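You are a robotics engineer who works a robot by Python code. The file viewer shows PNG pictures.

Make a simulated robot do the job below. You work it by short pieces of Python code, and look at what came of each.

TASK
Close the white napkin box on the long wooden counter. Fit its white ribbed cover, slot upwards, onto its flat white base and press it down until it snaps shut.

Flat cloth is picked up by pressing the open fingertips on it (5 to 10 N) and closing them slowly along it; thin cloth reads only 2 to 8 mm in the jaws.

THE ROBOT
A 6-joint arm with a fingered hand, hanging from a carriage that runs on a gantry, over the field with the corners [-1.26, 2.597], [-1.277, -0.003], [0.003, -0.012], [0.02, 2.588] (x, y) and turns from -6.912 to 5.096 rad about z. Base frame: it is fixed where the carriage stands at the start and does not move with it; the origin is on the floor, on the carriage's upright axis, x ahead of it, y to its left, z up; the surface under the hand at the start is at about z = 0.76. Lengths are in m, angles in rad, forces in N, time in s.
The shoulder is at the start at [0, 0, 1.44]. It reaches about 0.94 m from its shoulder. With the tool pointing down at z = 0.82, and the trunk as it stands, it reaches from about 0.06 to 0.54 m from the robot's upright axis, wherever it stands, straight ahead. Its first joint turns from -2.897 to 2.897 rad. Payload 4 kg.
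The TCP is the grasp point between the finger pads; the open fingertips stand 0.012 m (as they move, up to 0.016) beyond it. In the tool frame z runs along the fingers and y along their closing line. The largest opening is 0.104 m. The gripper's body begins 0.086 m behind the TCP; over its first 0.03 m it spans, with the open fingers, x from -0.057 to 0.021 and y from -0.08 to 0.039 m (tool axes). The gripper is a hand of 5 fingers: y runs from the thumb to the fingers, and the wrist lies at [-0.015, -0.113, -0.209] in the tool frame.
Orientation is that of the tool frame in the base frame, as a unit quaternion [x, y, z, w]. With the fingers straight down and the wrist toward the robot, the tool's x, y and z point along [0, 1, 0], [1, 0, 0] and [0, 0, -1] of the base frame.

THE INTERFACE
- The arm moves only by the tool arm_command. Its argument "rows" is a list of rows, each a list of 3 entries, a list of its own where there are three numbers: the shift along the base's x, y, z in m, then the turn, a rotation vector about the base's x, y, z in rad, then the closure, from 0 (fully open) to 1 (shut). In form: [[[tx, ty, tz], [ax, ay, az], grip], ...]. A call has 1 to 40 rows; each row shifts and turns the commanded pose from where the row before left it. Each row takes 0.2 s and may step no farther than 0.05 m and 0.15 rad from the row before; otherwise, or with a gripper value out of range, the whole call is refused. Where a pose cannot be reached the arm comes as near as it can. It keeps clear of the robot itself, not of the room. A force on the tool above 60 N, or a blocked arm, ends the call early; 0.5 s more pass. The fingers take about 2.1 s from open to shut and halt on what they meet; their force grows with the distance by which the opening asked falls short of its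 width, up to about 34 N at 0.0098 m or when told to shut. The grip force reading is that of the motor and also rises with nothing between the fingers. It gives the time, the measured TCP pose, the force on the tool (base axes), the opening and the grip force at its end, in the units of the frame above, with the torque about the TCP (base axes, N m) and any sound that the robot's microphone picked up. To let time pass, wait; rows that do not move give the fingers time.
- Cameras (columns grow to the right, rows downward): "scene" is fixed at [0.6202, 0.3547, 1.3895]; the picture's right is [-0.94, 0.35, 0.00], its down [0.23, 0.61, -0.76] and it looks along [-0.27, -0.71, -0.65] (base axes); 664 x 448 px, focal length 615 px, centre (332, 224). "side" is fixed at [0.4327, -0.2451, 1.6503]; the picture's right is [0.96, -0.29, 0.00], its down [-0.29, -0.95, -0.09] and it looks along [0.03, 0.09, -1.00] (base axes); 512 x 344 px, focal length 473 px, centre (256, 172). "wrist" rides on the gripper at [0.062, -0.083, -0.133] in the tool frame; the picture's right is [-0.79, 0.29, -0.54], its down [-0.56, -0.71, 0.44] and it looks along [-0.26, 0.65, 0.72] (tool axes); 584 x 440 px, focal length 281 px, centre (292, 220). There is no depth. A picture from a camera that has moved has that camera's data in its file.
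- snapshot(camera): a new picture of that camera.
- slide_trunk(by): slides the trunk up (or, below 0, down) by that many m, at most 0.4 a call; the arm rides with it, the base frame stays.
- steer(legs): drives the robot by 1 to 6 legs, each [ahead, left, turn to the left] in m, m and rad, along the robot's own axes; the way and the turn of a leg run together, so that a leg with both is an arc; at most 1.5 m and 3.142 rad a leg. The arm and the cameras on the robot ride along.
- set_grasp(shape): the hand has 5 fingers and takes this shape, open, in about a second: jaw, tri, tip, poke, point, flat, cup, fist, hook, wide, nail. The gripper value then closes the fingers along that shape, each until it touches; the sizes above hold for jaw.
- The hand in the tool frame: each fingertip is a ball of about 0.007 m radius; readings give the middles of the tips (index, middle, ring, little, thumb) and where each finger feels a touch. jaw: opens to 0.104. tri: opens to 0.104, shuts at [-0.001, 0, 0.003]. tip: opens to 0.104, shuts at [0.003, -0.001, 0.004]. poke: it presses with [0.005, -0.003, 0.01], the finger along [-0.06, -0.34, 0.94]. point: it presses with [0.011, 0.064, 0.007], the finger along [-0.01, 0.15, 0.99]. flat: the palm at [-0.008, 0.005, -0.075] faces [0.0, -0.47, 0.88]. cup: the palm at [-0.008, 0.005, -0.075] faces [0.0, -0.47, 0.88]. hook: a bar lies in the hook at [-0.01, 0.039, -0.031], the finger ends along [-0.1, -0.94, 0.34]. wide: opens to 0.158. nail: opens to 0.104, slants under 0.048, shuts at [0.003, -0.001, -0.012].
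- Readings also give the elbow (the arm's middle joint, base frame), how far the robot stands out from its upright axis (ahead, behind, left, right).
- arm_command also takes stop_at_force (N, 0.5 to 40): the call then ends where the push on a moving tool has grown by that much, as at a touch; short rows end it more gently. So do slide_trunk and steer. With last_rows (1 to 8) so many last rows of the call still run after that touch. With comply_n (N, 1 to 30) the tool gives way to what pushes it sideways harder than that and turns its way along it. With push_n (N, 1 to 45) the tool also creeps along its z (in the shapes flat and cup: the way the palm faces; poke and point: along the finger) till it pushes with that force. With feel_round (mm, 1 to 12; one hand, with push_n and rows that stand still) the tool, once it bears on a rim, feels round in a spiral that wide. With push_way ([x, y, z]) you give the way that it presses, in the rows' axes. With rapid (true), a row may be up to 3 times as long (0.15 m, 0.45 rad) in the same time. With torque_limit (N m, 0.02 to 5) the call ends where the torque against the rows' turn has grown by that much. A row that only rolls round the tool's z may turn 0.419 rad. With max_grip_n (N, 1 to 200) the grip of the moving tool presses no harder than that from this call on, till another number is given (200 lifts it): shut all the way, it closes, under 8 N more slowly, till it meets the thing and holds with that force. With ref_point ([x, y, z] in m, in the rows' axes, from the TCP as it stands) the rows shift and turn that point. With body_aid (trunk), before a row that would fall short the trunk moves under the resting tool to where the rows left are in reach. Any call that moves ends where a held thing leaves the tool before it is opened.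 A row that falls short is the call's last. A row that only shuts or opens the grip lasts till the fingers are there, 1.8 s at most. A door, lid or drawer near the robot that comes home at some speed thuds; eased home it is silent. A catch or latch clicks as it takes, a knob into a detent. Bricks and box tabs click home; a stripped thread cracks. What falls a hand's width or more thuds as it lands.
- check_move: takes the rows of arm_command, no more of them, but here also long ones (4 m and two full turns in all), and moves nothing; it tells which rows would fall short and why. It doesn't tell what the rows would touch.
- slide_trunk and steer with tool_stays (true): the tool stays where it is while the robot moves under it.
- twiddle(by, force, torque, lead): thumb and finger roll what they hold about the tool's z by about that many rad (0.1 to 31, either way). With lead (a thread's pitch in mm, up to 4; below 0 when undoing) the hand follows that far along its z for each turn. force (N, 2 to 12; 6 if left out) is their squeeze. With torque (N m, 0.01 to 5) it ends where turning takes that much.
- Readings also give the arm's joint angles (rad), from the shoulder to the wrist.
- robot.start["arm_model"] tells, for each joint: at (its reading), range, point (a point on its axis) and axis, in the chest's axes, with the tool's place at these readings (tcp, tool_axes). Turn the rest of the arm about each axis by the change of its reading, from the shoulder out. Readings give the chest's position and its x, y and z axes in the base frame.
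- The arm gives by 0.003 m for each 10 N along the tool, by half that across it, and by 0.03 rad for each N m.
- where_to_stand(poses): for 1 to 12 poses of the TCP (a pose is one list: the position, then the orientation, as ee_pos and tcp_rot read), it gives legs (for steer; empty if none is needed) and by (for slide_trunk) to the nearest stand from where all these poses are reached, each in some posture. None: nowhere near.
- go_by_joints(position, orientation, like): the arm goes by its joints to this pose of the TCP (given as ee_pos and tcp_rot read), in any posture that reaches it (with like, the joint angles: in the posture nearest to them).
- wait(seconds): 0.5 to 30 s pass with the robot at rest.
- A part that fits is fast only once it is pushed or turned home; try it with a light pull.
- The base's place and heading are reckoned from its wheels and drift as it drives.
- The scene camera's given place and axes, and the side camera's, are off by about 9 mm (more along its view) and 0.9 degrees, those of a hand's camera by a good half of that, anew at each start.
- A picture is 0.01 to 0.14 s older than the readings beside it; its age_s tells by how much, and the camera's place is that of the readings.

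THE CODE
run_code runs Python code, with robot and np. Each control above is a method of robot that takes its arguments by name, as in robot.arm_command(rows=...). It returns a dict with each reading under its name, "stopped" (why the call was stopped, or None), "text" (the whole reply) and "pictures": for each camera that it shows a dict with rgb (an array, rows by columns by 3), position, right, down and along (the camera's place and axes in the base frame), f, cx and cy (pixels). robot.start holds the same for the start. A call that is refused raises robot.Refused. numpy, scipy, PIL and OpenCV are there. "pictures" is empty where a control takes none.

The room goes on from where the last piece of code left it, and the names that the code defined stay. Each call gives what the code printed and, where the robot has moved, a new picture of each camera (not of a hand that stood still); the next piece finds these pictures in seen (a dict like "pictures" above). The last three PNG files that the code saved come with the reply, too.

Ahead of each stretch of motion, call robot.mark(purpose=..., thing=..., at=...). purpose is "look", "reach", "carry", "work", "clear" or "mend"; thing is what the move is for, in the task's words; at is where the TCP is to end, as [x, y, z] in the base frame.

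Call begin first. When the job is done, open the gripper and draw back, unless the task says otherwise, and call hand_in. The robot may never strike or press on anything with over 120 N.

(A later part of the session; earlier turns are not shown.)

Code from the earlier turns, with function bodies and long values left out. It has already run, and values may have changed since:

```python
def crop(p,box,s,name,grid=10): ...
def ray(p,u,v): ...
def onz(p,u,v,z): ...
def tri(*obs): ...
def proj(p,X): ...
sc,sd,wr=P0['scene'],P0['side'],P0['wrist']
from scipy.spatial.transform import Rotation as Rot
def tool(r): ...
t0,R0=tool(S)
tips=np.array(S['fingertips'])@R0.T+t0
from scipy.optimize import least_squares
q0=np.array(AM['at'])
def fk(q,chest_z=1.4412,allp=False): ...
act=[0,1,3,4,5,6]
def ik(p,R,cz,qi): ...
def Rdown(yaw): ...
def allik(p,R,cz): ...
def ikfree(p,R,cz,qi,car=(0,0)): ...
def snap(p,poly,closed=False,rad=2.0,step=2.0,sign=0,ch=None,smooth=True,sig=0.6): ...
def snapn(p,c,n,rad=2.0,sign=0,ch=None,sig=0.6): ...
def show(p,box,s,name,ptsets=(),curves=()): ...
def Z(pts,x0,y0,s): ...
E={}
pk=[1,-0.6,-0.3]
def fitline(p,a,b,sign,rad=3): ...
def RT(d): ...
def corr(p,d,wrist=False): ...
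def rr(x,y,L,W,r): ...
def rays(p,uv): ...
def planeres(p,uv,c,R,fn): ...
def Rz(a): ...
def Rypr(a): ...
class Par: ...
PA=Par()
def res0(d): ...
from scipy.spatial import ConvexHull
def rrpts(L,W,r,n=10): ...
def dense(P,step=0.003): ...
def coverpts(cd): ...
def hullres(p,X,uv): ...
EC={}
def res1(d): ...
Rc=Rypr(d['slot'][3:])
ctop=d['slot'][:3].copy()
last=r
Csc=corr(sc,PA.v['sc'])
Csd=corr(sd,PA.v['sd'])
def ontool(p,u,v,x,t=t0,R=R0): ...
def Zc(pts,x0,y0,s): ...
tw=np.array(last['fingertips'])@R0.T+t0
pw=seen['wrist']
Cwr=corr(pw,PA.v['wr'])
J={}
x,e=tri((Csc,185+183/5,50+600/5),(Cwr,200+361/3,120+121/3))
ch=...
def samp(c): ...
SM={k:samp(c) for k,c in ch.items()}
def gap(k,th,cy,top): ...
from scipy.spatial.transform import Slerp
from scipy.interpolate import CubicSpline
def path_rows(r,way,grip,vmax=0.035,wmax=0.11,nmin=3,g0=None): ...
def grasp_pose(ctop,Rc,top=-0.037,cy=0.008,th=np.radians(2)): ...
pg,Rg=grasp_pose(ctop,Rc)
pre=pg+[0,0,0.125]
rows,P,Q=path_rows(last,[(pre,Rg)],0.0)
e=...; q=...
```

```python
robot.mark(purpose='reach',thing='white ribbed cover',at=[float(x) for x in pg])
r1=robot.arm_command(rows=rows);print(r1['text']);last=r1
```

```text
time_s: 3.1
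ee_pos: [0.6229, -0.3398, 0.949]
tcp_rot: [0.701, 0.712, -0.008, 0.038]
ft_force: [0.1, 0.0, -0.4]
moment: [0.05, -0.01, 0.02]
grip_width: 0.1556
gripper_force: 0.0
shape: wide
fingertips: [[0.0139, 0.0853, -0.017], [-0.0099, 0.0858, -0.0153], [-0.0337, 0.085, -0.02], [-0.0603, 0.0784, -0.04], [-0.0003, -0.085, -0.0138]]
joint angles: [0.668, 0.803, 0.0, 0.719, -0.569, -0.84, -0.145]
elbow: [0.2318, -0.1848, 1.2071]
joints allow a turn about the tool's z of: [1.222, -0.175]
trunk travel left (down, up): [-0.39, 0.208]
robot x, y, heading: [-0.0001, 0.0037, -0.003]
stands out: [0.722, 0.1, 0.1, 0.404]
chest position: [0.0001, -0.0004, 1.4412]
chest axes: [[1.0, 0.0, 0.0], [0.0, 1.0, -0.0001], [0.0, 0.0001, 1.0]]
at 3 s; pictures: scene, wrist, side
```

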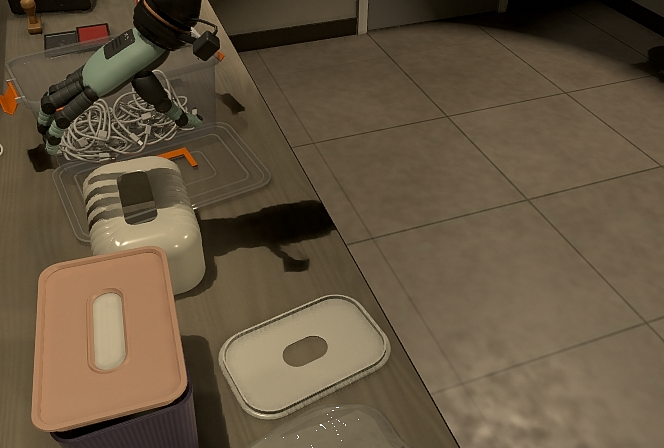

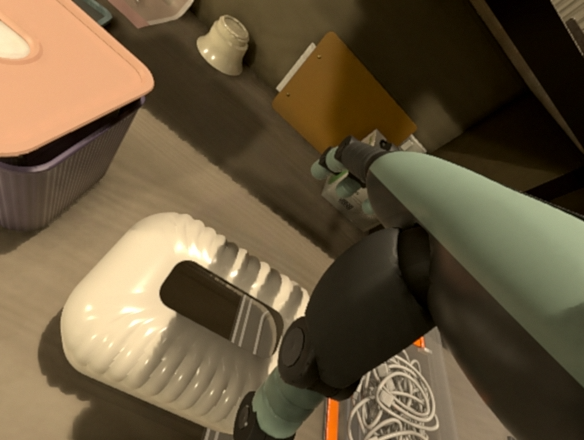

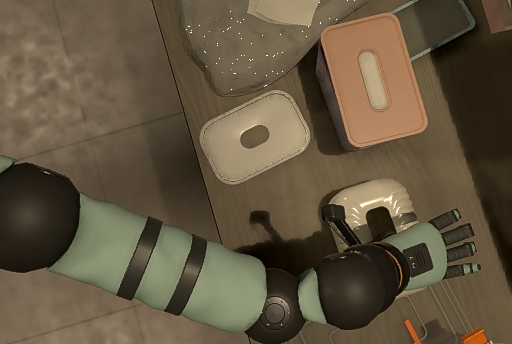

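```python
P1=dict(seen);w1=P1['wrist']
d=PA.v;Cw1=corr(w1,d['wr'])
def curve(kind,d):
    if kind=='slot': return np.c_[dense(rrpts(*d['sdim']),.002),np.zeros(len(dense(rrpts(*d['sdim']),.002)))]@Rypr(d['slot'][3:]).T+d['slot'][:3]
    if kind=='pink':
        a=dense(rrpts(*d['pdim']),.002);return np.c_[a,np.zeros(len(a))]@Rypr(d['pink'][3:]).T+d['pink'][:3]
    if kind=='base':
        a=dense(rrpts(*d['bdim']),.003);return np.c_[a,np.zeros(len(a))]@Rz(d['base'][2]).T+np.r_[d['base'][:2],d['zt'][0]+d['bh'][0]]
def hullc(p,X,step=2.5):
    uv=proj(p,X);h=ConvexHull(uv);return dense(uv[h.vertices],step)
X=coverpts(d['cd'])@Rypr(d['slot'][3:]).T+d['slot'][:3]
show(w1,(0,170,340,440),3,'a.png',[],[proj(Cw1,curve('slot',d)),hullc(Cw1,X)])
show(w1,(0,0,260,240),3,'b.png',[],[proj(Cw1,curve('pink',d))])
t1,R1=tool(r1);tp=np.array(r1['fingertips'])@R1.T+t1
show(P1['scene'],(20,20,240,170),5,'c.png',[],[proj(corr(sc,d['sc']),tp)])
print(proj(corr(sc,d['sc']),tp),proj(corr(sd,d['sd']),tp))
```

```text
[[ 53.2447 148.5414]
 [ 51.7696 138.1276]
 [ 50.1809 123.6431]
 [ 50.4064  97.0712]
 [196.2308 120.945 ]] [[452.3677 213.4309]
 [458.428  229.1894]
 [465.3723 245.3442]
 [473.6739 265.6357]
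 [342.8633 259.4136]]
at 3 s; pictures: a.png, b.png, c.png
```

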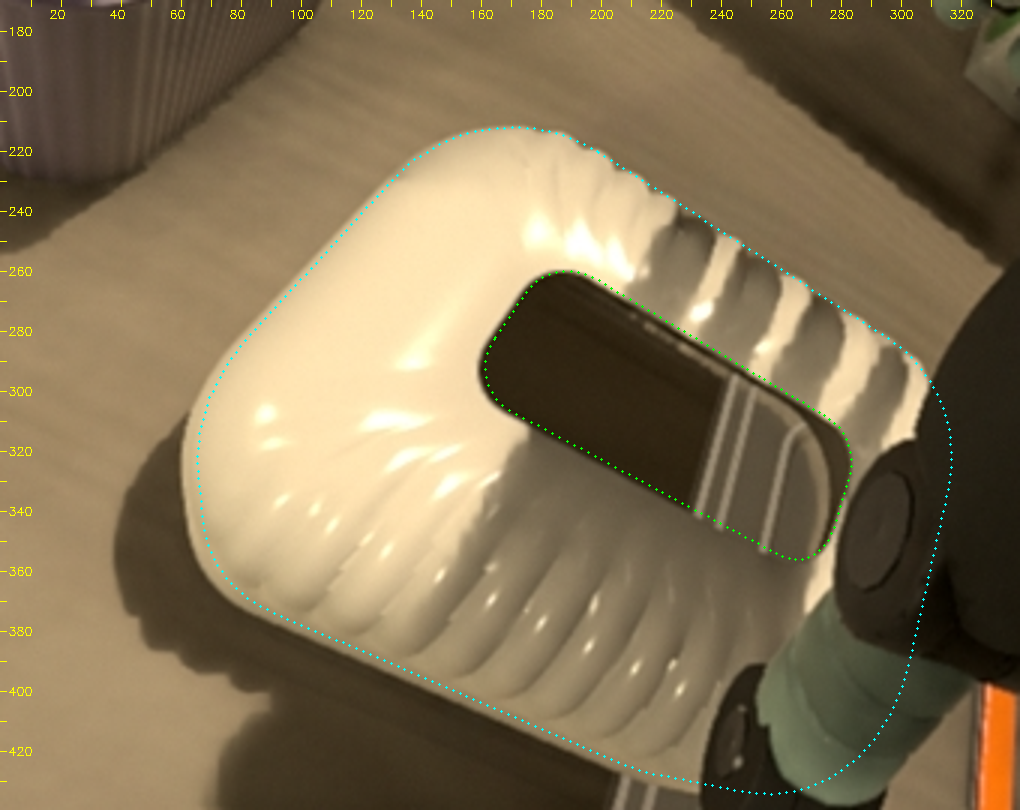

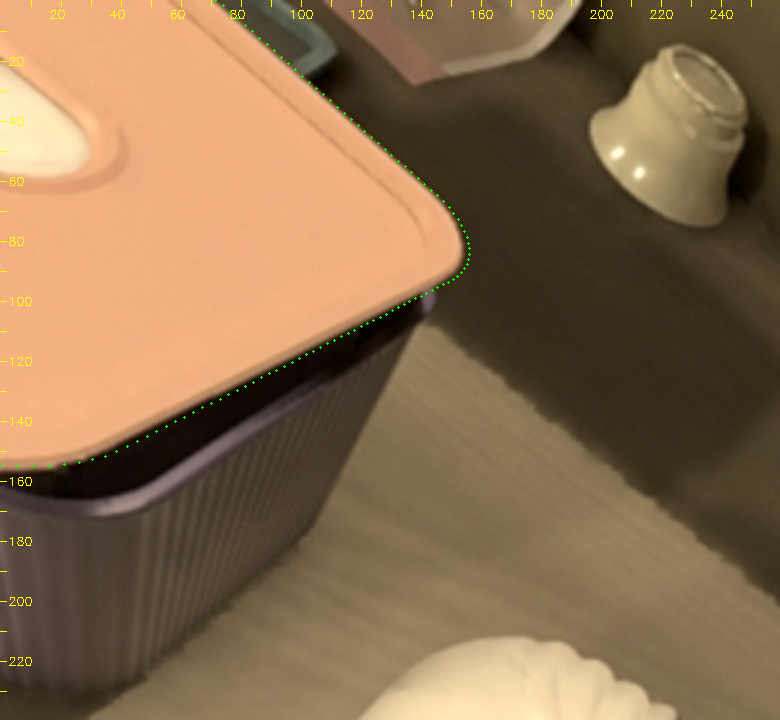

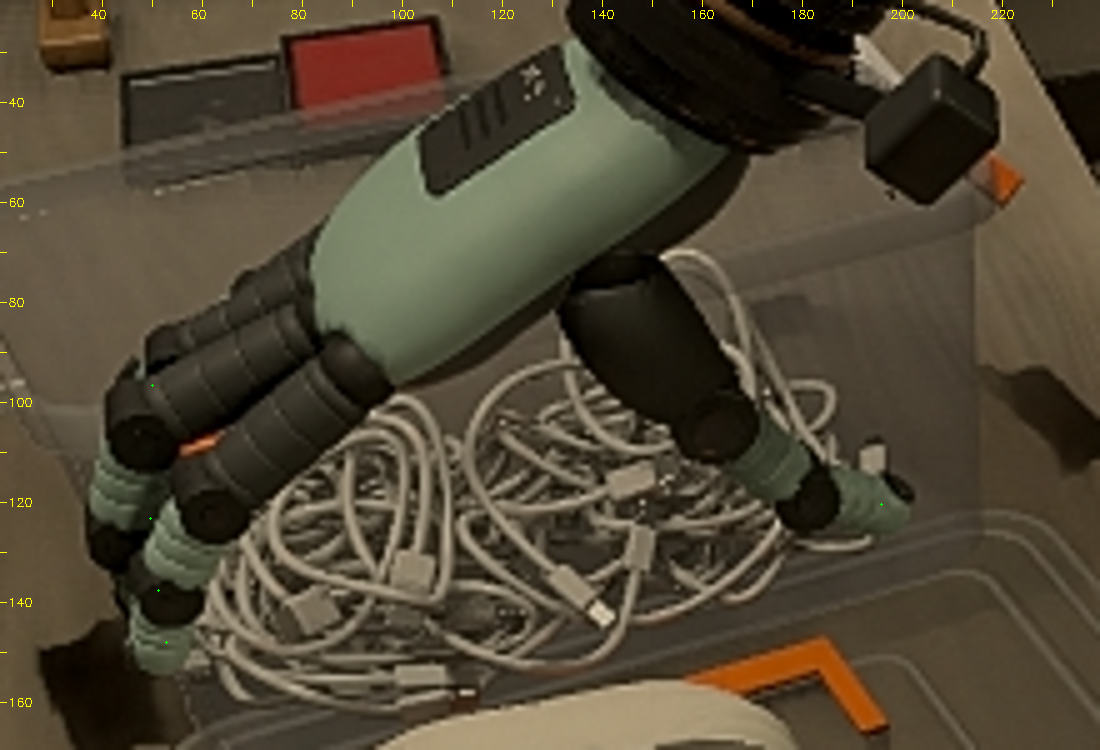

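```python
def normals(uv):
    dd=np.roll(uv,-1,0)-np.roll(uv,1,0);dd/=np.linalg.norm(dd,axis=1)[:,None];n=np.c_[dd[:,1],-dd[:,0]]
    if ((uv-uv.mean(0))*n).sum()<0:n=-n
    return n
def snapc(p,uv,keep,rad,sign,ch=None):
    n=normals(uv);H,W=p['rgb'].shape[:2]
    m=keep(uv[:,0],uv[:,1])&(uv[:,0]>4)&(uv[:,1]>4)&(uv[:,0]<W-4)&(uv[:,1]<H-4)
    return snapn(p,uv[m]-.5,n[m],rad,sign,ch)[0]
VIEWS={'sc':(sc,'sc'),'sd':(sd,'sd'),'wr':(wr,'wr'),'w1':(w1,'wr')}
E['w1','slot']=snapc(w1,proj(Cw1,curve('slot',d)),lambda u,v:((u<228)|((v<335)&(u>255))),3.5,1)
E['w1','pink']=snapc(w1,proj(Cw1,curve('pink',d)),lambda u,v:(v<85),4,-1,pk)
EC['w1']=snapc(w1,hullc(Cw1,X),lambda u,v:(u<205),7,-1)
Csd=corr(sd,d['sd']);Csc=corr(sc,d['sc'])
E['sd','base']=snapc(P1['side'],proj(Csd,curve('base',d)),lambda u,v:u>0,1.5,-1)
E['sc','base']=snapc(P1['scene'],proj(Csc,curve('base',d)),lambda u,v:u>0,1.5,-1)
TO=[('sc',tips[0],(240.5,186.3)),('sc',tips[4],(337.5,159)),('wr',tips[0],(297.5,211)),('wr',tips[1],(320,226)),('wr',tips[2],(345.5,239.5)),
    ('sc',tp[0],(51.8,149.3)),('sc',tp[4],(196,121.2))]
def cams(d): return {k:corr(p,d[c]) for k,(p,c) in VIEWS.items()}
def res1(d):
    C=cams(d);o={}
    for (c,n),uv in E.items():
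        p=C[c];zt=d['zt'][0]
        if n.startswith('base'): r=planeres(p,uv,np.r_[d['base'][:2],zt+d['bh'][0]],Rz(d['base'][2]),lambda x,y:rr(x,y,*d['bdim']))
        elif n=='hole': r=planeres(p,uv,np.r_[d['base'][:2],zt+d['bh'][1]],Rz(d['base'][2]),lambda x,y:rr(x,y,*d['hole'],d['hole'][1]/2))
        elif n=='pink': r=planeres(p,uv,d['pink'][:3],Rypr(d['pink'][3:]),lambda x,y:rr(x,y,*d['pdim']))
        elif n=='slot': r=planeres(p,uv,d['slot'][:3],Rypr(d['slot'][3:]),lambda x,y:rr(x,y,*d['sdim']))
        elif n=='edge': r=planeres(p,uv,np.r_[d['edge'][0],0,zt],Rz(d['edge'][1]),lambda x,y:x)
        o[c+n]=r
    o['tips']=np.array([proj(C[c],X_)[0]-uv for c,X_,uv in TO])/1.2
    X=coverpts(d['cd'])@Rypr(d['slot'][3:]).T+d['slot'][:3]
    for c in EC: o[c+'cov']=hullres(C[c],X,EC[c])/1.5
    o['rest']=np.array([(X[:,2].min()-d['zt'][0])/.001])
    return o
PA.solve(res1);d=PA.v;print(np.degrees(d['slot'][3:]),np.degrees(d['base'][2]))
C=cams(d);X=coverpts(d['cd'])@Rypr(d['slot'][3:]).T+d['slot'][:3]
show(w1,(0,170,340,440),3,'a.png',[E['w1','slot'],EC['w1']],[proj(C['w1'],curve('slot',d)),hullc(C['w1'],X)])
Rc=Rypr(d['slot'][3:]);ctop=d['slot'][:3].copy()
pg2,Rg2=grasp_pose(ctop,Rc);print(pg2,pg2-pg,Rot.from_matrix(Rg2@Rg.T).as_rotvec())
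```

```text
sc [ 0.0022  0.0047  0.0184 -0.0132  0.0036  0.0022] +- [0.0014 0.0017 0.0015 0.0022 0.0018 0.0017]
sd [-0.0021  0.0028  0.0058  0.0059  0.0079  0.0059] +- [0.002  0.0026 0.0014 0.0032 0.0023 0.0015]
wr [ 0.0028 -0.005   0.0011  0.0006 -0.0019  0.0012] +- [0.0006 0.0006 0.0009 0.0019 0.0023 0.0022]
zt [0.76] +- [0.0012]
base [ 0.4803 -0.0987  0.165 ] +- [0.0008 0.0009 0.0025]
bdim [0.1979 0.1334 0.0396] +- [0.0004 0.0003 0.0005]
hole [0.0577 0.0358] +- [0.0003 0.0003]
bh [0.0011 0.0013] +- [0.0008 0.0008]
pink [ 0.6813 -0.0893  0.9075  1.5151 -0.0157  0.0089] +- [0.0007 0.0007 0.0009 0.0022 0.004  0.0032]
pdim [0.205  0.1307 0.0211] +- [0.0005 0.0003 0.0005]
slot [ 0.6303 -0.3409  0.8634  1.5808 -0.0095  0.0605] +- [0.0007 0.0008 0.0009 0.0025 0.0055 0.0048]
sdim [0.1057 0.0406 0.0128] +- [0.0005 0.0002 0.0006]
edge [ 0.3673 -0.0095] +- [0.0009 0.0018]
cd [ 0.1982  0.1343  0.0396  0.0967  0.0257  0.0303 -0.0008] +- [0.0014 0.0011 0.0008 0.0009 0.0017 0.0019 0.0005]
{'schole': 0.15, 'sdhole': 0.12, 'wrhole': 0.21, 'scbase': 0.22, 'sdbase': 0.12, 'wrbase': 0.49, 'wrbase2': 0.21, 'scslot': 0.19, 'sdslot': 0.12, 'sdpink': 0.12, 'wrpink': 0.2, 'scpink': 0.14, 'scedge': 0.08, 'sdedge': 0.26, 'wredge': 1.2, 'w1slot': 0.15, 'w1pink': 0.12, 'tips': 0.26, 'sccov': 0.3, 'sdcov': 0.35, 'wrcov': 0.06, 'w1cov': 0.27, 'rest': 0.62}
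[90.5708 -0.5446  3.4691] 9.452257752563728
[ 0.6226 -0.3382  0.8261] [-0.0012  0.0018  0.0028] [ 0.0033 -0.0016 -0.0037]
at 3 s; pictures: a.png
```

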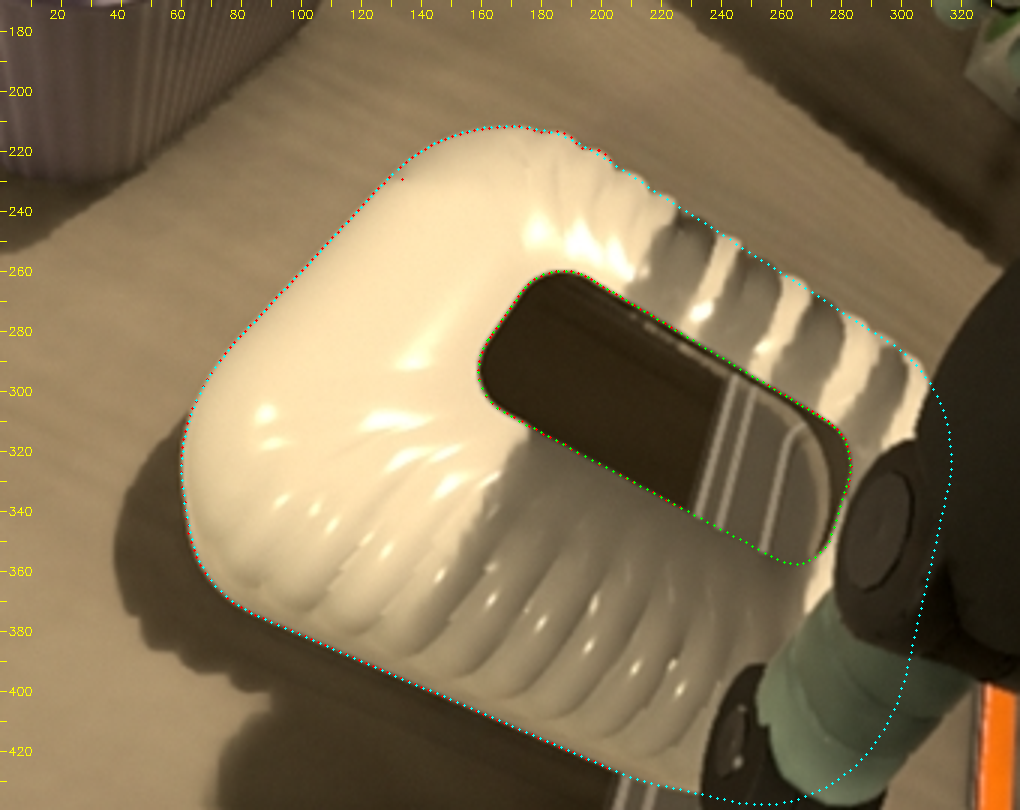

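```python
pg,Rg=grasp_pose(ctop,Rc,cy=0.0095,top=-0.039)
robot.mark(purpose='reach',thing='white ribbed cover',at=[float(x) for x in pg])
r=robot.slide_trunk(by=-0.10);print(r['ee_pos'],r['ft_force'],r['stopped'],r['chest position'])
t,R=tool(r)
dw=Rot.from_matrix(Rg@R.T).as_rotvec()
mid=pg+Rc@[0,0,0.012]
rows=[[((mid-t)/2).tolist(),(dw/2).tolist(),0.0]]*2+[[(Rc@[0,0,-0.003]).tolist(),[0,0,0],0.0]]*8
r2=robot.arm_command(rows=rows,stop_at_force=4);print(r2['text']);last=r2
t,R=tool(r2);print('top in tool',(ctop-t)@R)
```

```text
[0.6236, -0.3405, 0.8488] [-0.4, -0.1, -0.3] None [-0.0001, -0.0003, 1.3393]
time_s: 7.6
ee_pos: [0.6204, -0.3389, 0.8184]
tcp_rot: [0.702, 0.711, -0.005, 0.036]
ft_force: [0.0, -0.4, 0.8]
moment: [0.02, 0.03, 0.02]
grip_width: 0.1579
gripper_force: 0.0
shape: wide
fingertips: [[0.0139, 0.0853, -0.017], [-0.0099, 0.0858, -0.0153], [-0.0337, 0.085, -0.02], [-0.0603, 0.0784, -0.04], [0.0014, -0.0854, -0.0156]]
touch: [[0.014, 0.0767, -0.0259], -, -, -, [0.0026, -0.0525, -0.0305]]
joint angles: [0.667, 0.817, 0.0, 0.597, -0.518, -0.745, -0.215]
elbow: [0.2328, -0.1848, 1.1094]
joints allow a turn about the tool's z of: [1.222, 0.0]
trunk travel left (down, up): [-0.29, 0.308]
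robot x, y, heading: [-0.0001, 0.0037, -0.003]
stands out: [0.719, 0.1, 0.099, 0.403]
chest position: [-0.0001, -0.0004, 1.3393]
chest axes: [[1.0, 0.0, 0.0001], [0.0, 1.0, -0.0001], [-0.0001, 0.0001, 1.0]]
stopped in row 10: the force on the tool changed by as much as was asked; the commanded pose now lies on the row's line, as far along as the tool got
top in tool [-0.0047  0.0118 -0.0444]
at 8 s; pictures: scene, wrist, side
```

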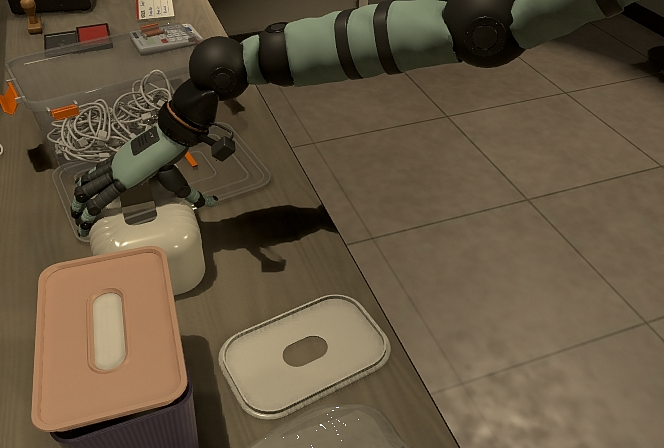

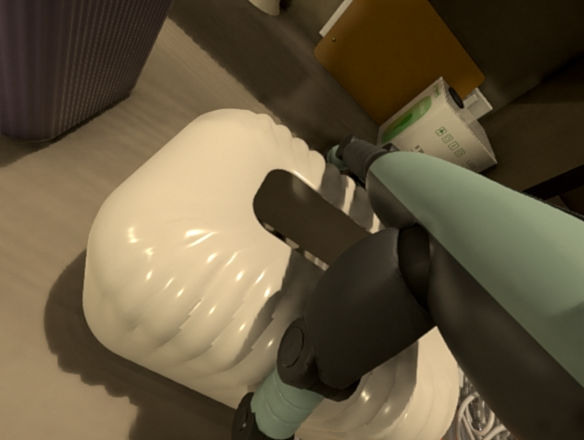

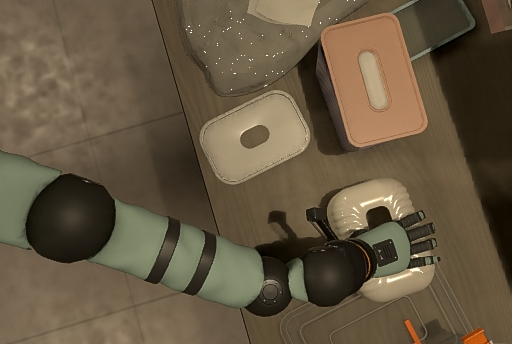

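```python
robot.mark(purpose='reach',thing='white ribbed cover',at=[float(x) for x in t])
Zr=lambda g:[[0,0,0],[0,0,0],g]
r3=robot.arm_command(rows=[Zr(1.0)],max_grip_n=14);print(r3['text']);last=r3
```

```text
time_s: 8.3
ee_pos: [0.6209, -0.3385, 0.8201]
tcp_rot: [0.701, 0.712, -0.004, 0.038]
ft_force: [-0.8, 0.7, 3.3]
mean force: [0.29, -0.21, 1.82]
moment: [0.0, 0.06, 0.05]
grip_width: 0.1538
gripper_force: 4.9
shape: wide
fingertips: [[0.0142, 0.0838, -0.0167], [-0.0099, 0.0846, -0.0154], [-0.0338, 0.0825, -0.0176], [-0.0591, 0.0751, -0.0364], [0.0001, -0.0836, -0.0134]]
touch: [[0.0142, 0.0758, -0.0249], [-0.0095, 0.0775, -0.0132], [-0.0339, 0.0763, -0.0185], [-0.0589, 0.0683, -0.0359], [0.0034, -0.054, -0.03]]
joint angles: [0.668, 0.815, 0.0, 0.602, -0.522, -0.745, -0.213]
elbow: [0.2342, -0.1851, 1.109]
joints allow a turn about the tool's z of: [1.222, 0.0]
trunk travel left (down, up): [-0.29, 0.308]
robot x, y, heading: [-0.0001, 0.0037, -0.003]
stands out: [0.718, 0.1, 0.099, 0.402]
chest position: [-0.0, -0.0004, 1.3394]
chest axes: [[1.0, 0.0, 0.0001], [0.0, 1.0, -0.0001], [-0.0001, 0.0001, 1.0]]
at 8 s; pictures: scene, wrist, side
```

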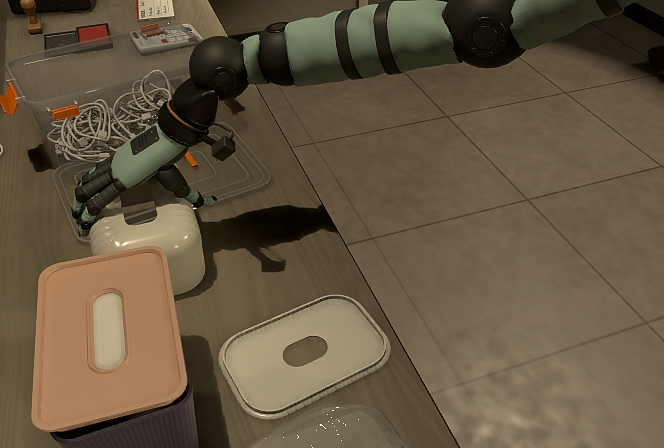

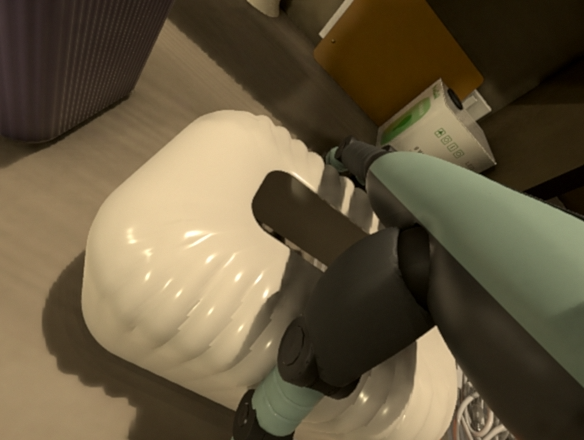

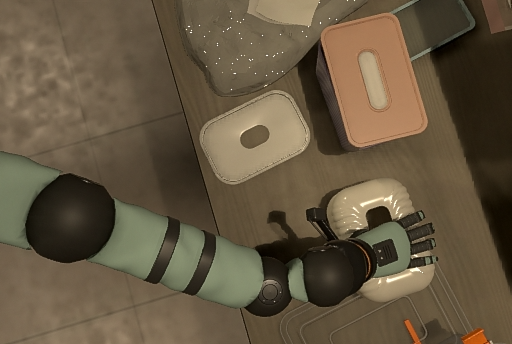

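```python
robot.mark(purpose='carry',thing='white ribbed cover',at=[0.479,-0.09,0.82])
rows=[Zr(1.0)]*3+[[[0,0,z],[0,0,0],1.0] for z in (0.002,0.004,0.006,0.008,0.005)]
r4=robot.arm_command(rows=rows);print(r4['text']);last=r4
```

```text
time_s: 10.7
ee_pos: [0.6207, -0.3394, 0.8377]
tcp_rot: [0.701, 0.712, -0.003, 0.038]
ft_force: [-0.9, 1.2, 5.4]
moment: [0.03, -0.09, -0.02]
grip_width: 0.1416
gripper_force: 5.1
shape: wide
fingertips: [[0.0136, 0.0766, -0.009], [-0.0101, 0.0767, -0.0088], [-0.032, 0.0808, -0.0159], [-0.0596, 0.0766, -0.0376], [-0.0003, -0.074, -0.0073]]
touch: [[0.0127, 0.071, -0.0057], [-0.0095, 0.0721, -0.0063], -, -, [0.0024, -0.0521, -0.0167]]
joint angles: [0.672, 0.799, 0.0, 0.689, -0.564, -0.805, -0.161]
elbow: [0.2294, -0.1835, 1.1053]
joints allow a turn about the tool's z of: [1.222, -0.175]
trunk travel left (down, up): [-0.29, 0.308]
robot x, y, heading: [-0.0002, 0.0037, -0.003]
stands out: [0.713, 0.1, 0.1, 0.403]
chest position: [-0.0, -0.0004, 1.3395]
chest axes: [[1.0, 0.0, 0.0002], [0.0, 1.0, -0.0001], [-0.0002, 0.0001, 1.0]]
stopped in row 8: the held thing left the tool; the commanded pose is now the measured one
at 11 s; pictures: scene, wrist, side
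```

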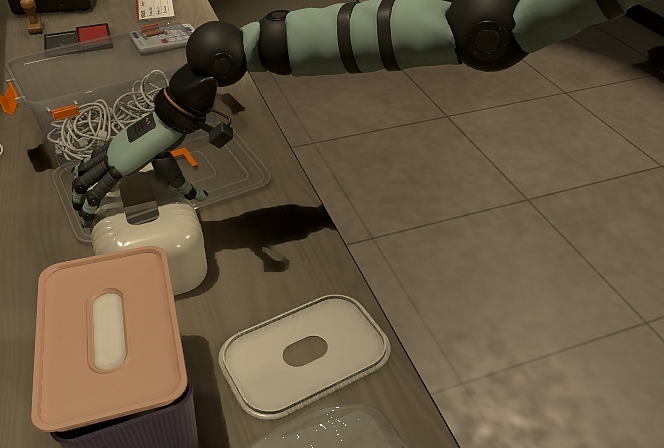

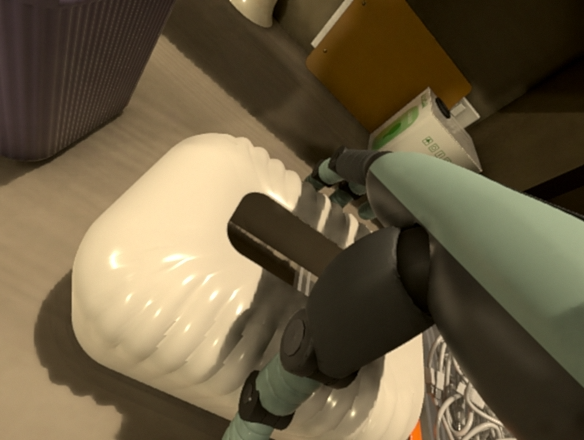

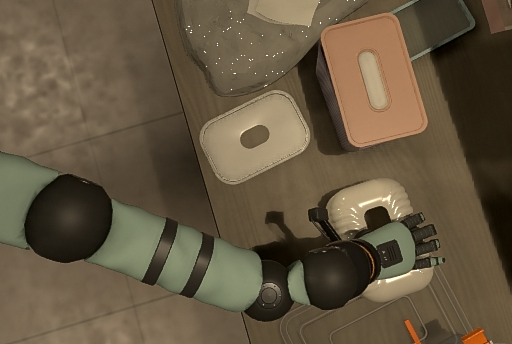

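```python
qq=np.array([0.35,0.9,0,0.5,0.9,-0.9,0.5])
for cz in (1.44,1.40,1.37,1.34,1.30,1.26):
    print(cz,[ (np.round(a[act],2),round(e,3)) for a,e in (ikfree([0.628,-0.341,z],Rdown(-np.pi/2),cz,qq) for z in (0.84,0.90))])
print('place')
for cz in (1.5,1.44,1.40,1.37,1.34):
    print(cz,[ (np.round(a[act],2),round(e,3)) for a,e in (ikfree([0.48,-0.099,z],Rdown(np.radians(9.5)),cz,q0) for z in (0.84,0.90))])
```

```text
1.44 [(array([ 0.3 ,  0.94,  0.15,  0.69, -0.62,  0.7 ]), np.float64(0.065)), (array([ 0.28,  1.03,  0.12,  0.77, -0.68,  0.62]), np.float64(0.043))]
1.4 [(array([ 0.29,  1.  ,  0.13,  0.75, -0.66,  0.65]), np.float64(0.05)), (array([ 0.28,  1.1 ,  0.1 ,  0.83, -0.72,  0.57]), np.float64(0.031))]
1.37 [(array([ 0.28,  1.05,  0.12,  0.79, -0.69,  0.61]), np.float64(0.04)), (array([ 0.27,  1.15,  0.08,  0.88, -0.75,  0.52]), np.float64(0.023))]
1.34 [(array([ 0.28,  1.1 ,  0.1 ,  0.83, -0.72,  0.57]), np.float64(0.031)), (array([ 0.26,  1.2 ,  0.06,  0.93, -0.78,  0.47]), np.float64(0.017))]
1.3 [(array([ 0.27,  1.16,  0.08,  0.89, -0.76,  0.51]), np.float64(0.021)), (array([ 0.26,  1.27,  0.03,  0.99, -0.81,  0.41]), np.float64(0.01))]
1.26 [(array([ 0.26,  1.23,  0.05,  0.96, -0.79,  0.44]), np.float64(0.013)), (array([ 0.25,  1.33,  0.03,  1.06, -0.84,  0.32]), np.float64(0.005))]
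place
1.5 [(array([ 0.44,  0.13,  1.29, -0.52, -0.8 , -0.12]), np.float64(0.0)), (array([ 0.47,  0.12,  1.5 , -0.68, -0.96,  0.05]), np.float64(0.0))]
1.44 [(array([ 0.47,  0.12,  1.5 , -0.68, -0.96,  0.05]), np.float64(0.0)), (array([ 0.51,  0.16,  1.66, -0.96, -1.1 ,  0.34]), np.float64(0.0))]
1.4 [(array([ 0.49,  0.14,  1.61, -0.85, -1.06,  0.22]), np.float64(0.0)), (array([ 0.53,  0.23,  1.73, -1.25, -1.15,  0.64]), np.float64(0.0))]
1.37 [(array([ 0.51,  0.17,  1.68, -1.03, -1.11,  0.4 ]), np.float64(0.0)), (array([ 0.54,  0.3 ,  1.77, -1.52, -1.17,  0.92]), np.float64(0.0))]
1.34 [(array([ 0.53,  0.23,  1.73, -1.25, -1.15,  0.64]), np.float64(0.0)), (array([ 0.54,  0.39,  1.8 , -1.8 , -1.16,  1.22]), np.float64(0.0))]
at 11 s; pictures: none, as the robot has not moved
```

```python
def Rlean(yaw,lean):  # lean about tool y: >0 brings the wrist to the little-finger side
    return Rdown(yaw)@Rot.from_rotvec([0,lean,0]).as_matrix()
print(Rlean(-np.pi/2,0.2))
for ld in (0,5,8,12,16):
    for cz in (1.38,1.34,1.30,1.26,1.22,1.16):
        print(ld,cz,[ (np.round(a[act],2).tolist(),round(float(e),3)) for a,e in (ikfree([0.628,-0.341,z],Rlean(-np.pi/2,np.radians(ld)),cz,qq) for z in (0.845,0.90))])
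```

```text
[[ 0.9801  0.      0.1987]
 [ 0.     -1.      0.    ]
 [ 0.1987  0.     -0.9801]]
0 1.38 [([0.28, 1.04, 0.12, 0.78, -0.69, 0.62], 0.041), ([0.27, 1.13, 0.09, 0.86, -0.74, 0.54], 0.026)]
0 1.34 [([0.27, 1.1, 0.1, 0.84, -0.73, 0.56], 0.029), ([0.26, 1.2, 0.06, 0.93, -0.78, 0.47], 0.017)]
0 1.3 [([0.27, 1.17, 0.07, 0.9, -0.76, 0.5], 0.02), ([0.26, 1.27, 0.03, 0.99, -0.81, 0.41], 0.01)]
0 1.26 [([0.26, 1.24, 0.05, 0.96, -0.8, 0.43], 0.012), ([0.25, 1.33, 0.03, 1.06, -0.84, 0.32], 0.005)]
0 1.22 [([0.25, 1.3, 0.03, 1.03, -0.83, 0.36], 0.007), ([0.25, 1.39, 0.03, 1.13, -0.87, 0.24], 0.003)]
0 1.16 [([0.25, 1.39, 0.03, 1.14, -0.88, 0.23], 0.003), ([0.24, 1.48, 0.03, 1.24, -0.91, 0.1], 0.003)]
5 1.38 [([0.29, 1.02, 0.13, 0.74, -0.66, 0.69], 0.027), ([0.28, 1.11, 0.1, 0.82, -0.72, 0.61], 0.011)]
5 1.34 [([0.28, 1.09, 0.11, 0.8, -0.7, 0.63], 0.015), ([0.27, 1.18, 0.08, 0.88, -0.76, 0.55], 0.001)]
5 1.3 [([0.27, 1.16, 0.09, 0.86, -0.74, 0.57], 0.005), ([0.26, 1.13, 0.34, 1.08, -0.88, 0.29], 0.0)]
5 1.26 [([0.26, 1.13, 0.28, 1.02, -0.85, 0.37], 0.0), ([0.25, 1.16, 0.42, 1.21, -0.92, 0.13], 0.0)]
5 1.22 [([0.25, 1.14, 0.4, 1.17, -0.91, 0.19], 0.0), ([0.25, 1.21, 0.45, 1.32, -0.95, 0.01], 0.0)]
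5 1.16 [([0.25, 1.22, 0.45, 1.33, -0.95, -0.01], 0.0), ([0.24, 1.31, 0.42, 1.44, -0.96, -0.13], 0.0)]
8 1.38 [([0.3, 1.01, 0.14, 0.71, -0.64, 0.73], 0.019), ([0.28, 1.1, 0.11, 0.8, -0.7, 0.65], 0.002)]
8 1.34 [([0.29, 1.08, 0.12, 0.77, -0.69, 0.67], 0.006), ([0.27, 1.03, 0.42, 0.99, -0.85, 0.4], 0.0)]
8 1.3 [([0.27, 1.04, 0.34, 0.93, -0.81, 0.48], 0.0), ([0.26, 1.04, 0.53, 1.13, -0.91, 0.23], 0.0)]
8 1.26 [([0.26, 1.03, 0.5, 1.08, -0.89, 0.29], 0.0), ([0.25, 1.08, 0.58, 1.25, -0.95, 0.08], 0.0)]
8 1.22 [([0.25, 1.07, 0.57, 1.21, -0.94, 0.14], 0.0), ([0.25, 1.14, 0.6, 1.36, -0.97, -0.05], 0.0)]
8 1.16 [([0.25, 1.15, 0.6, 1.37, -0.97, -0.06], 0.0), ([0.25, 1.25, 0.58, 1.49, -0.98, -0.2], 0.0)]
12 1.38 [([0.3, 1.0, 0.15, 0.68, -0.61, 0.78], 0.009), ([0.28, 0.93, 0.48, 0.87, -0.8, 0.54], 0.0)]
12 1.34 [([0.29, 0.95, 0.38, 0.81, -0.75, 0.61], 0.0), ([0.27, 0.93, 0.62, 1.01, -0.89, 0.37], 0.0)]
12 1.3 [([0.28, 0.92, 0.58, 0.96, -0.86, 0.43], 0.0), ([0.26, 0.96, 0.7, 1.14, -0.94, 0.21], 0.0)]
12 1.26 [([0.27, 0.94, 0.68, 1.09, -0.92, 0.27], 0.0), ([0.26, 1.0, 0.75, 1.27, -0.97, 0.06], 0.0)]
12 1.22 [([0.26, 0.98, 0.73, 1.22, -0.96, 0.12], 0.0), ([0.25, 1.07, 0.76, 1.38, -0.99, -0.07], 0.0)]
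12 1.16 [([0.25, 1.08, 0.76, 1.4, -0.99, -0.09], 0.0), ([0.25, 1.18, 0.74, 1.53, -1.0, -0.24], 0.0)]
16 1.38 [([0.31, 0.95, 0.25, 0.66, -0.6, 0.81], 0.0), ([0.29, 0.84, 0.66, 0.86, -0.83, 0.53], 0.0)]
16 1.34 [([0.29, 0.84, 0.6, 0.82, -0.79, 0.59], 0.0), ([0.28, 0.85, 0.77, 0.99, -0.9, 0.38], 0.0)]
16 1.3 [([0.28, 0.84, 0.74, 0.94, -0.88, 0.44], 0.0), ([0.27, 0.88, 0.84, 1.12, -0.96, 0.22], 0.0)]
16 1.26 [([0.27, 0.87, 0.82, 1.08, -0.94, 0.28], 0.0), ([0.26, 0.94, 0.88, 1.26, -0.99, 0.07], 0.0)]
16 1.22 [([0.27, 0.91, 0.87, 1.21, -0.98, 0.13], 0.0), ([0.26, 1.0, 0.9, 1.38, -1.01, -0.07], 0.0)]
16 1.16 [([0.26, 1.01, 0.9, 1.39, -1.01, -0.09], 0.0), ([0.26, 1.12, 0.88, 1.54, -1.02, -0.26], 0.0)]
at 11 s; pictures: none, as the robot has not moved
```

```python
t,R=tool(last)
robot.mark(purpose='mend',thing='white ribbed cover',at=[0.626,-0.34,0.9])
rows=[[[0,0,0.004],[0,0,0],0.0],[[0.001,0,0.012],[0,0,0],0.0],[[0.002,0,0.02],[0,0,0],0.0],[[0.002,0,0.018],[0,0,0],0.0],[[0,0,0.008],[0,0,0],0.0]]
r5=robot.arm_command(rows=rows,max_grip_n=200);print(r5['ee_pos'],r5['stopped'],r5['ft_force'],r5.get('touch'))
r6=robot.set_grasp(shape='tip');print(r6['text']);last=r6
ps=robot.snapshot(camera='scene')['pictures']['scene'];crop(ps,(40,70,240,270),5,'a.png')
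```

```text
[0.626, -0.3391, 0.8991] None [-0.8, 0.8, 0.4] None
time_s: 13.1
ee_pos: [0.6262, -0.3395, 0.9002]
tcp_rot: [0.702, 0.711, -0.005, 0.038]
ft_force: [0.2, 0.5, 0.3]
moment: [-0.01, -0.02, 0.0]
grip_width: 0.1012
gripper_force: 0.1
shape: tip
fingertips: [[0.0109, 0.0583, 0.0029], [-0.0092, -0.0021, -0.0429], [-0.026, -0.0069, -0.0513], [-0.0423, -0.0088, -0.0578], [-0.0001, -0.06, 0.0006]]
joint angles: [0.682, 0.817, 0.0, 0.855, -0.705, -0.958, 0.01]
elbow: [0.2311, -0.1886, 1.1104]
trunk travel left (down, up): [-0.29, 0.308]
robot x, y, heading: [-0.0001, 0.0037, -0.003]
stands out: [0.694, 0.1, 0.1, 0.396]
chest position: [-0.0001, -0.0003, 1.3393]
chest axes: [[1.0, 0.0, 0.0], [0.0, 1.0, 0.0], [0.0, 0.0, 1.0]]
at 13 s; pictures: scene, wrist, side, a.png
```

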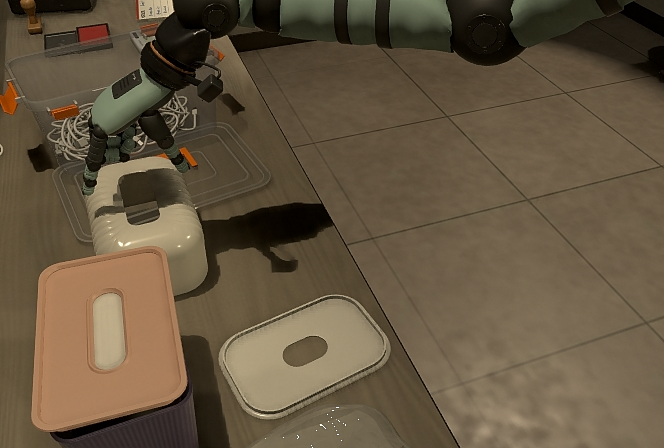

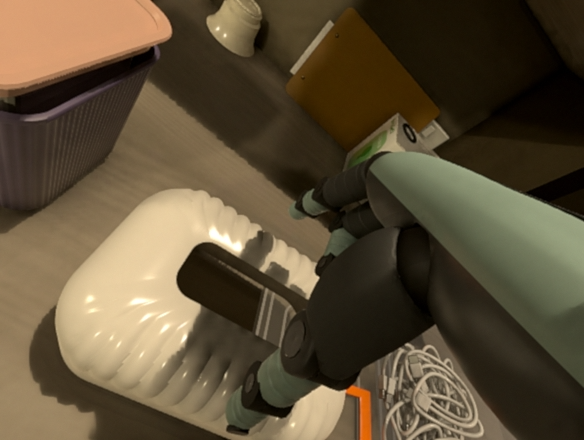

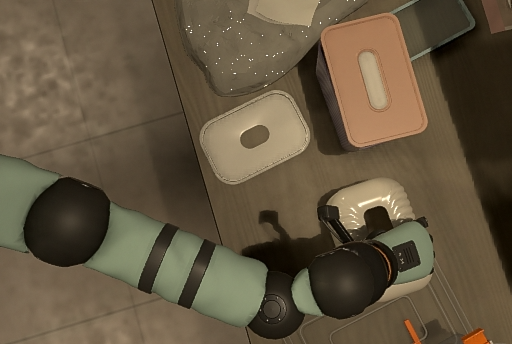

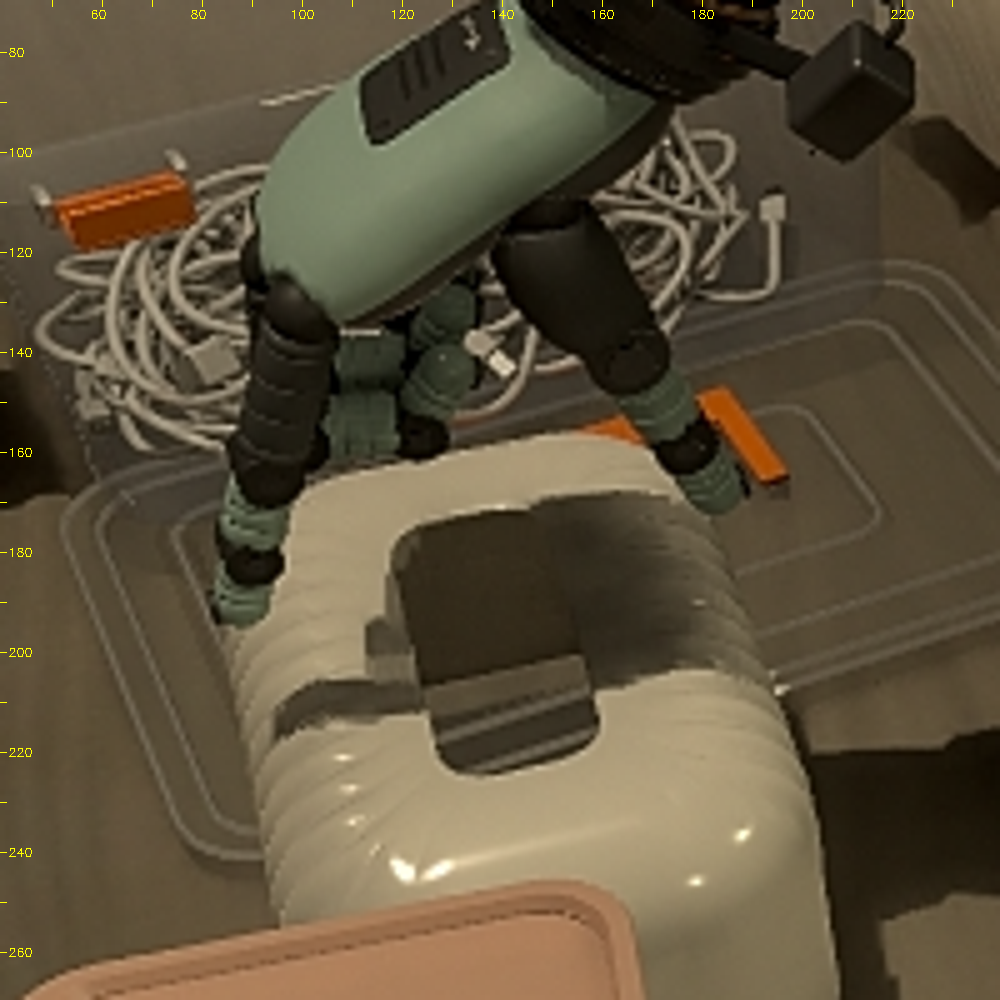

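```python
CAL={k:PA.v[k].copy() for k in PA.v}
KEY={'scene':'sc','side':'sd','wrist':'wr'}
def calib(pics): return {k:corr(p,CAL[KEY[k]]) for k,p in pics.items()}
CP=coverpts(CAL['cd']);SL=dense(rrpts(*CAL['sdim']),.002);SL=np.c_[SL,np.zeros(len(SL))]
def track(pics,pose,masks,rad=4,iters=2,verbose=True):
    """masks: {(cam,'slot'|'hull'): keep fn}"""
    C=calib(pics);pose=np.array(pose,float)
    for it in range(iters):
        R=Rypr(pose[3:]);obs={}
        for (c,k),keep in masks.items():
            rd=(rad if it==0 else 2)*(1.6 if c=='wrist' else 1)
            if k=='slot': obs[c,k]=snapc(pics[c],proj(C[c],SL@R.T+pose[:3]),keep,rd,1)
            else: obs[c,k]=snapc(pics[c],hullc(C[c],CP@R.T+pose[:3]),keep,rd,-1)
        def fn(x):
            R=Rypr(x[3:]);o={}
            for (c,k),uv in obs.items():
                if len(uv)==0: continue
                o[c,k]=planeres(C[c],uv,x[:3],R,lambda a,b:rr(a,b,*CAL['sdim'])) if k=='slot' else hullres(C[c],CP@R.T+x[:3],uv)/1.5
            return o
        s=least_squares(lambda x:np.concatenate(list(fn(x).values())),pose,loss='cauchy',f_scale=.6,x_scale=[.001]*3+[.01]*3);pose=s.x
    sdv=np.sqrt(np.diag(np.linalg.pinv(s.jac.T@s.jac)))
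    if verbose: print('pose',pose[:3],np.degrees(pose[3:]),'+-',sdv[:3],np.degrees(sdv[3:]),{k:(len(v),round(float(np.median(np.abs(v))),2)) for k,v in fn(pose).items()})
    return pose,obs,C
def showtrack(pics,C,pose,obs,cam,box,s,name,extra=()):
    R=Rypr(pose[3:])
    show(pics[cam],box,s,name,[v for k,v in obs.items() if k[0]==cam],[proj(C[cam],SL@R.T+pose[:3]),hullc(C[cam],CP@R.T+pose[:3])]+[proj(C[cam],e) for e in extra])
P2=dict(seen)
pose2,obs,C=track(P2,CAL['slot']+[-.003,0,0,0,0,0],{('scene','slot'):lambda u,v:u>0,('scene','hull'):lambda u,v:((v>215)&(v<245)&(u<120))|((u>170)&(v>215)&(v<290)),
  ('wrist','slot'):lambda u,v:(u<255)&((v<290)|(u<195)),('wrist','hull'):lambda u,v:(u<200),('side','hull'):lambda u,v:(v<205)&(u>335),('side','slot'):lambda u,v:v<228})
showtrack(P2,C,pose2,obs,'wrist',(20,160,360,440),3,'a.png')
t6,R6=tool(r6)
for n,(u,v),x in zip(['mDIP','mPIP','mid low','iPIP','iDIP','tMCP','tIP','t outer','t outer','t outer','i outer','i outer','i outer'],Zc([(422,436),(305,440),(360,458),(268,485),(254,568),(635,368),(686,452),(692,400),(718,432),(740,470),(226,470),(217,540),(212,600)],40,70,5),[-.001,-.001,-.01,.02,.019,.012,.009,0,0,0,.011,.011,.011]):
    print(n,ontool(C['scene'],u,v,x,t6,R6))
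```

```text
pose [ 0.6281 -0.3386  0.8639] [91.2631 -1.0964  3.235 ] +- [0.0002 0.0002 0.0003] [0.1767 0.1311 0.2147] {('scene', 'slot'): (105, 0.23), ('scene', 'hull'): (45, 0.33), ('wrist', 'slot'): (46, 0.73), ('wrist', 'hull'): (163, 0.13), ('side', 'hull'): (38, 0.4), ('side', 'slot'): (52, 0.38)}
mDIP [-0.001   0.007  -0.0284]
mPIP [-0.001   0.0341 -0.0331]
mid low [-0.01    0.0226 -0.0182]
iPIP [ 0.02    0.0442 -0.0373]
iDIP [ 0.019   0.0522 -0.0125]
tMCP [ 0.012  -0.0455 -0.0477]
tIP [ 0.009  -0.0554 -0.017 ]
t outer [ 0.     -0.0597 -0.0262]
t outer [-0.     -0.0652 -0.0147]
t outer [-0.     -0.0697 -0.0012]
i outer [ 0.011  0.053 -0.037]
i outer [ 0.011   0.0592 -0.0167]
i outer [0.011  0.064  0.0014]
at 13 s; pictures: a.png
```

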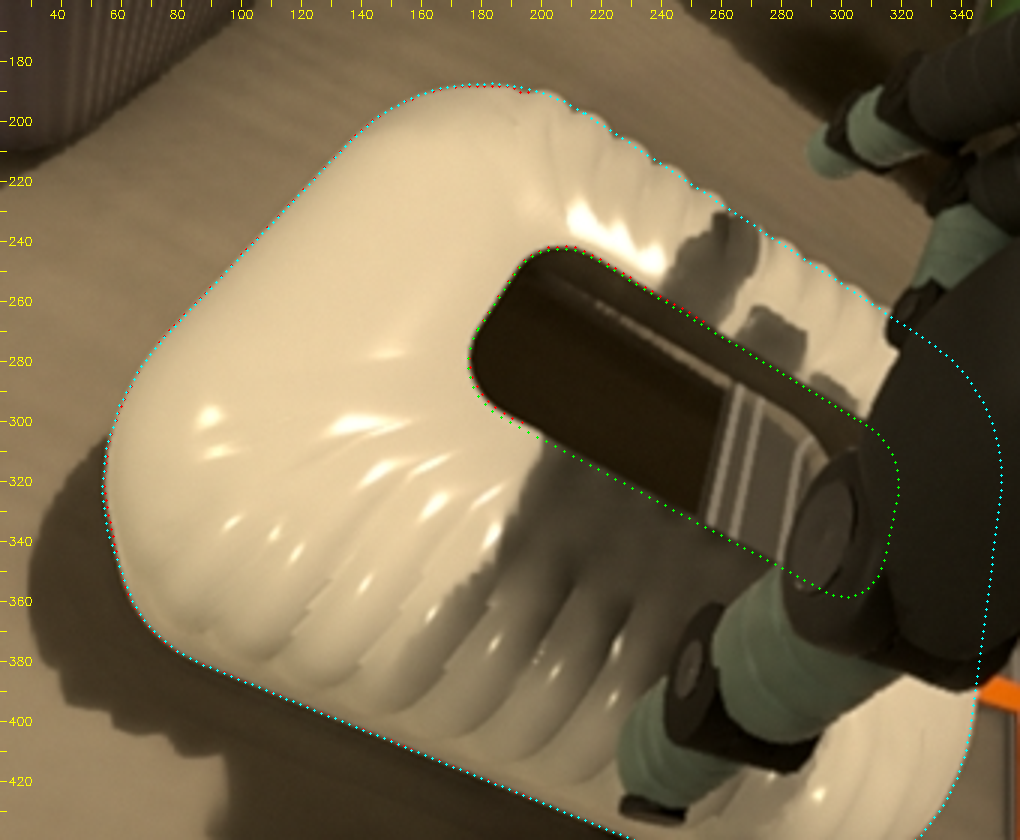

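```python
Rc=Rypr(pose2[3:]);ctop=pose2[:3].copy()
def slot_pose(ctop,Rc,lean,yawoff=np.radians(5.3),c=np.array([0.0052,-0.003,-0.012])):
    # grip frame G: y along -cover x, z down
    G=Rc@np.c_[[0,-1,0],[-1,0,0],[0,0,-1.]]
    R=G@Rot.from_rotvec([0,lean,0]).as_matrix()@Rz(yawoff)
    return ctop-R@c,R
for ld in (9,10,11,12):
    ps_,Rs_=slot_pose(ctop,Rc,np.radians(ld))
    print(ld,ps_,ikfree(ps_+[0,0,.05],Rs_,1.3393,qq),ikfree(ps_,Rs_,1.289,qq))
ps_,Rs_=slot_pose(ctop,Rc,np.radians(11))
for n,pt in (('index',[.0102,.043,-.012]),('thumb',[.001,-.047,-.012]),('mid',[-.01,.02,-.027]),('ring',[-.028,.015,-.034])):
    print(n,(ps_+Rs_@pt-ctop)@Rc)
hov=ps_+[0,0,0.05]
rows,P,Q=path_rows(last,[(hov,Rs_)],0.42,g0=0.0,wmax=0.135)
print(len(rows),robot.check_move(rows=rows)['text'])
```

```text
9 [ 0.6249 -0.3418  0.8513] (array([ 0.2477,  1.0099,  0.    ,  0.441 ,  1.05  , -0.8112,  0.4412]), np.float64(2.4151844604176244e-09)) (array([ 0.2477,  1.0098,  0.    ,  0.4422,  1.0511, -0.8117,  0.4398]), np.float64(2.30770304293798e-09))
10 [ 0.6251 -0.3418  0.8513] (array([ 0.2488,  0.9829,  0.    ,  0.4974,  1.0568, -0.8212,  0.4283]), np.float64(1.0138279483928514e-11)) (array([ 0.2488,  0.9829,  0.    ,  0.4985,  1.0579, -0.8218,  0.427 ]), np.float64(9.542199952703529e-12))
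11 [ 0.6253 -0.3418  0.8512] (array([ 0.2502,  0.9585,  0.    ,  0.5474,  1.0601, -0.8295,  0.4202]), np.float64(3.1573138660732626e-09)) (array([ 0.2501,  0.9586,  0.    ,  0.5483,  1.0611, -0.83  ,  0.4189]), np.float64(2.8513292635346564e-09))
12 [ 0.6255 -0.3418  0.8512] (array([ 0.2517,  0.9361,  0.    ,  0.5926,  1.0607, -0.8364,  0.4157]), np.float64(3.011447003980533e-11)) (array([ 0.2516,  0.9362,  0.    ,  0.5935,  1.0617, -0.8368,  0.4145]), np.float64(3.252084551550511e-11))
index [-0.0463 -0.0007  0.0001]
thumb [ 0.0442  0.0001 -0.    ]
mid [-0.0215  0.0198  0.0114]
ring [-0.0149  0.0383  0.015 ]
15 every row is in reach
fingertips at the last pose, as now bent (base frame): [[0.632, -0.399, 0.901], [0.606, -0.336, 0.939], [0.589, -0.33, 0.943], [0.572, -0.326, 0.947], [0.629, -0.28, 0.896]]
at 13 s; pictures: scene, wrist, side
```

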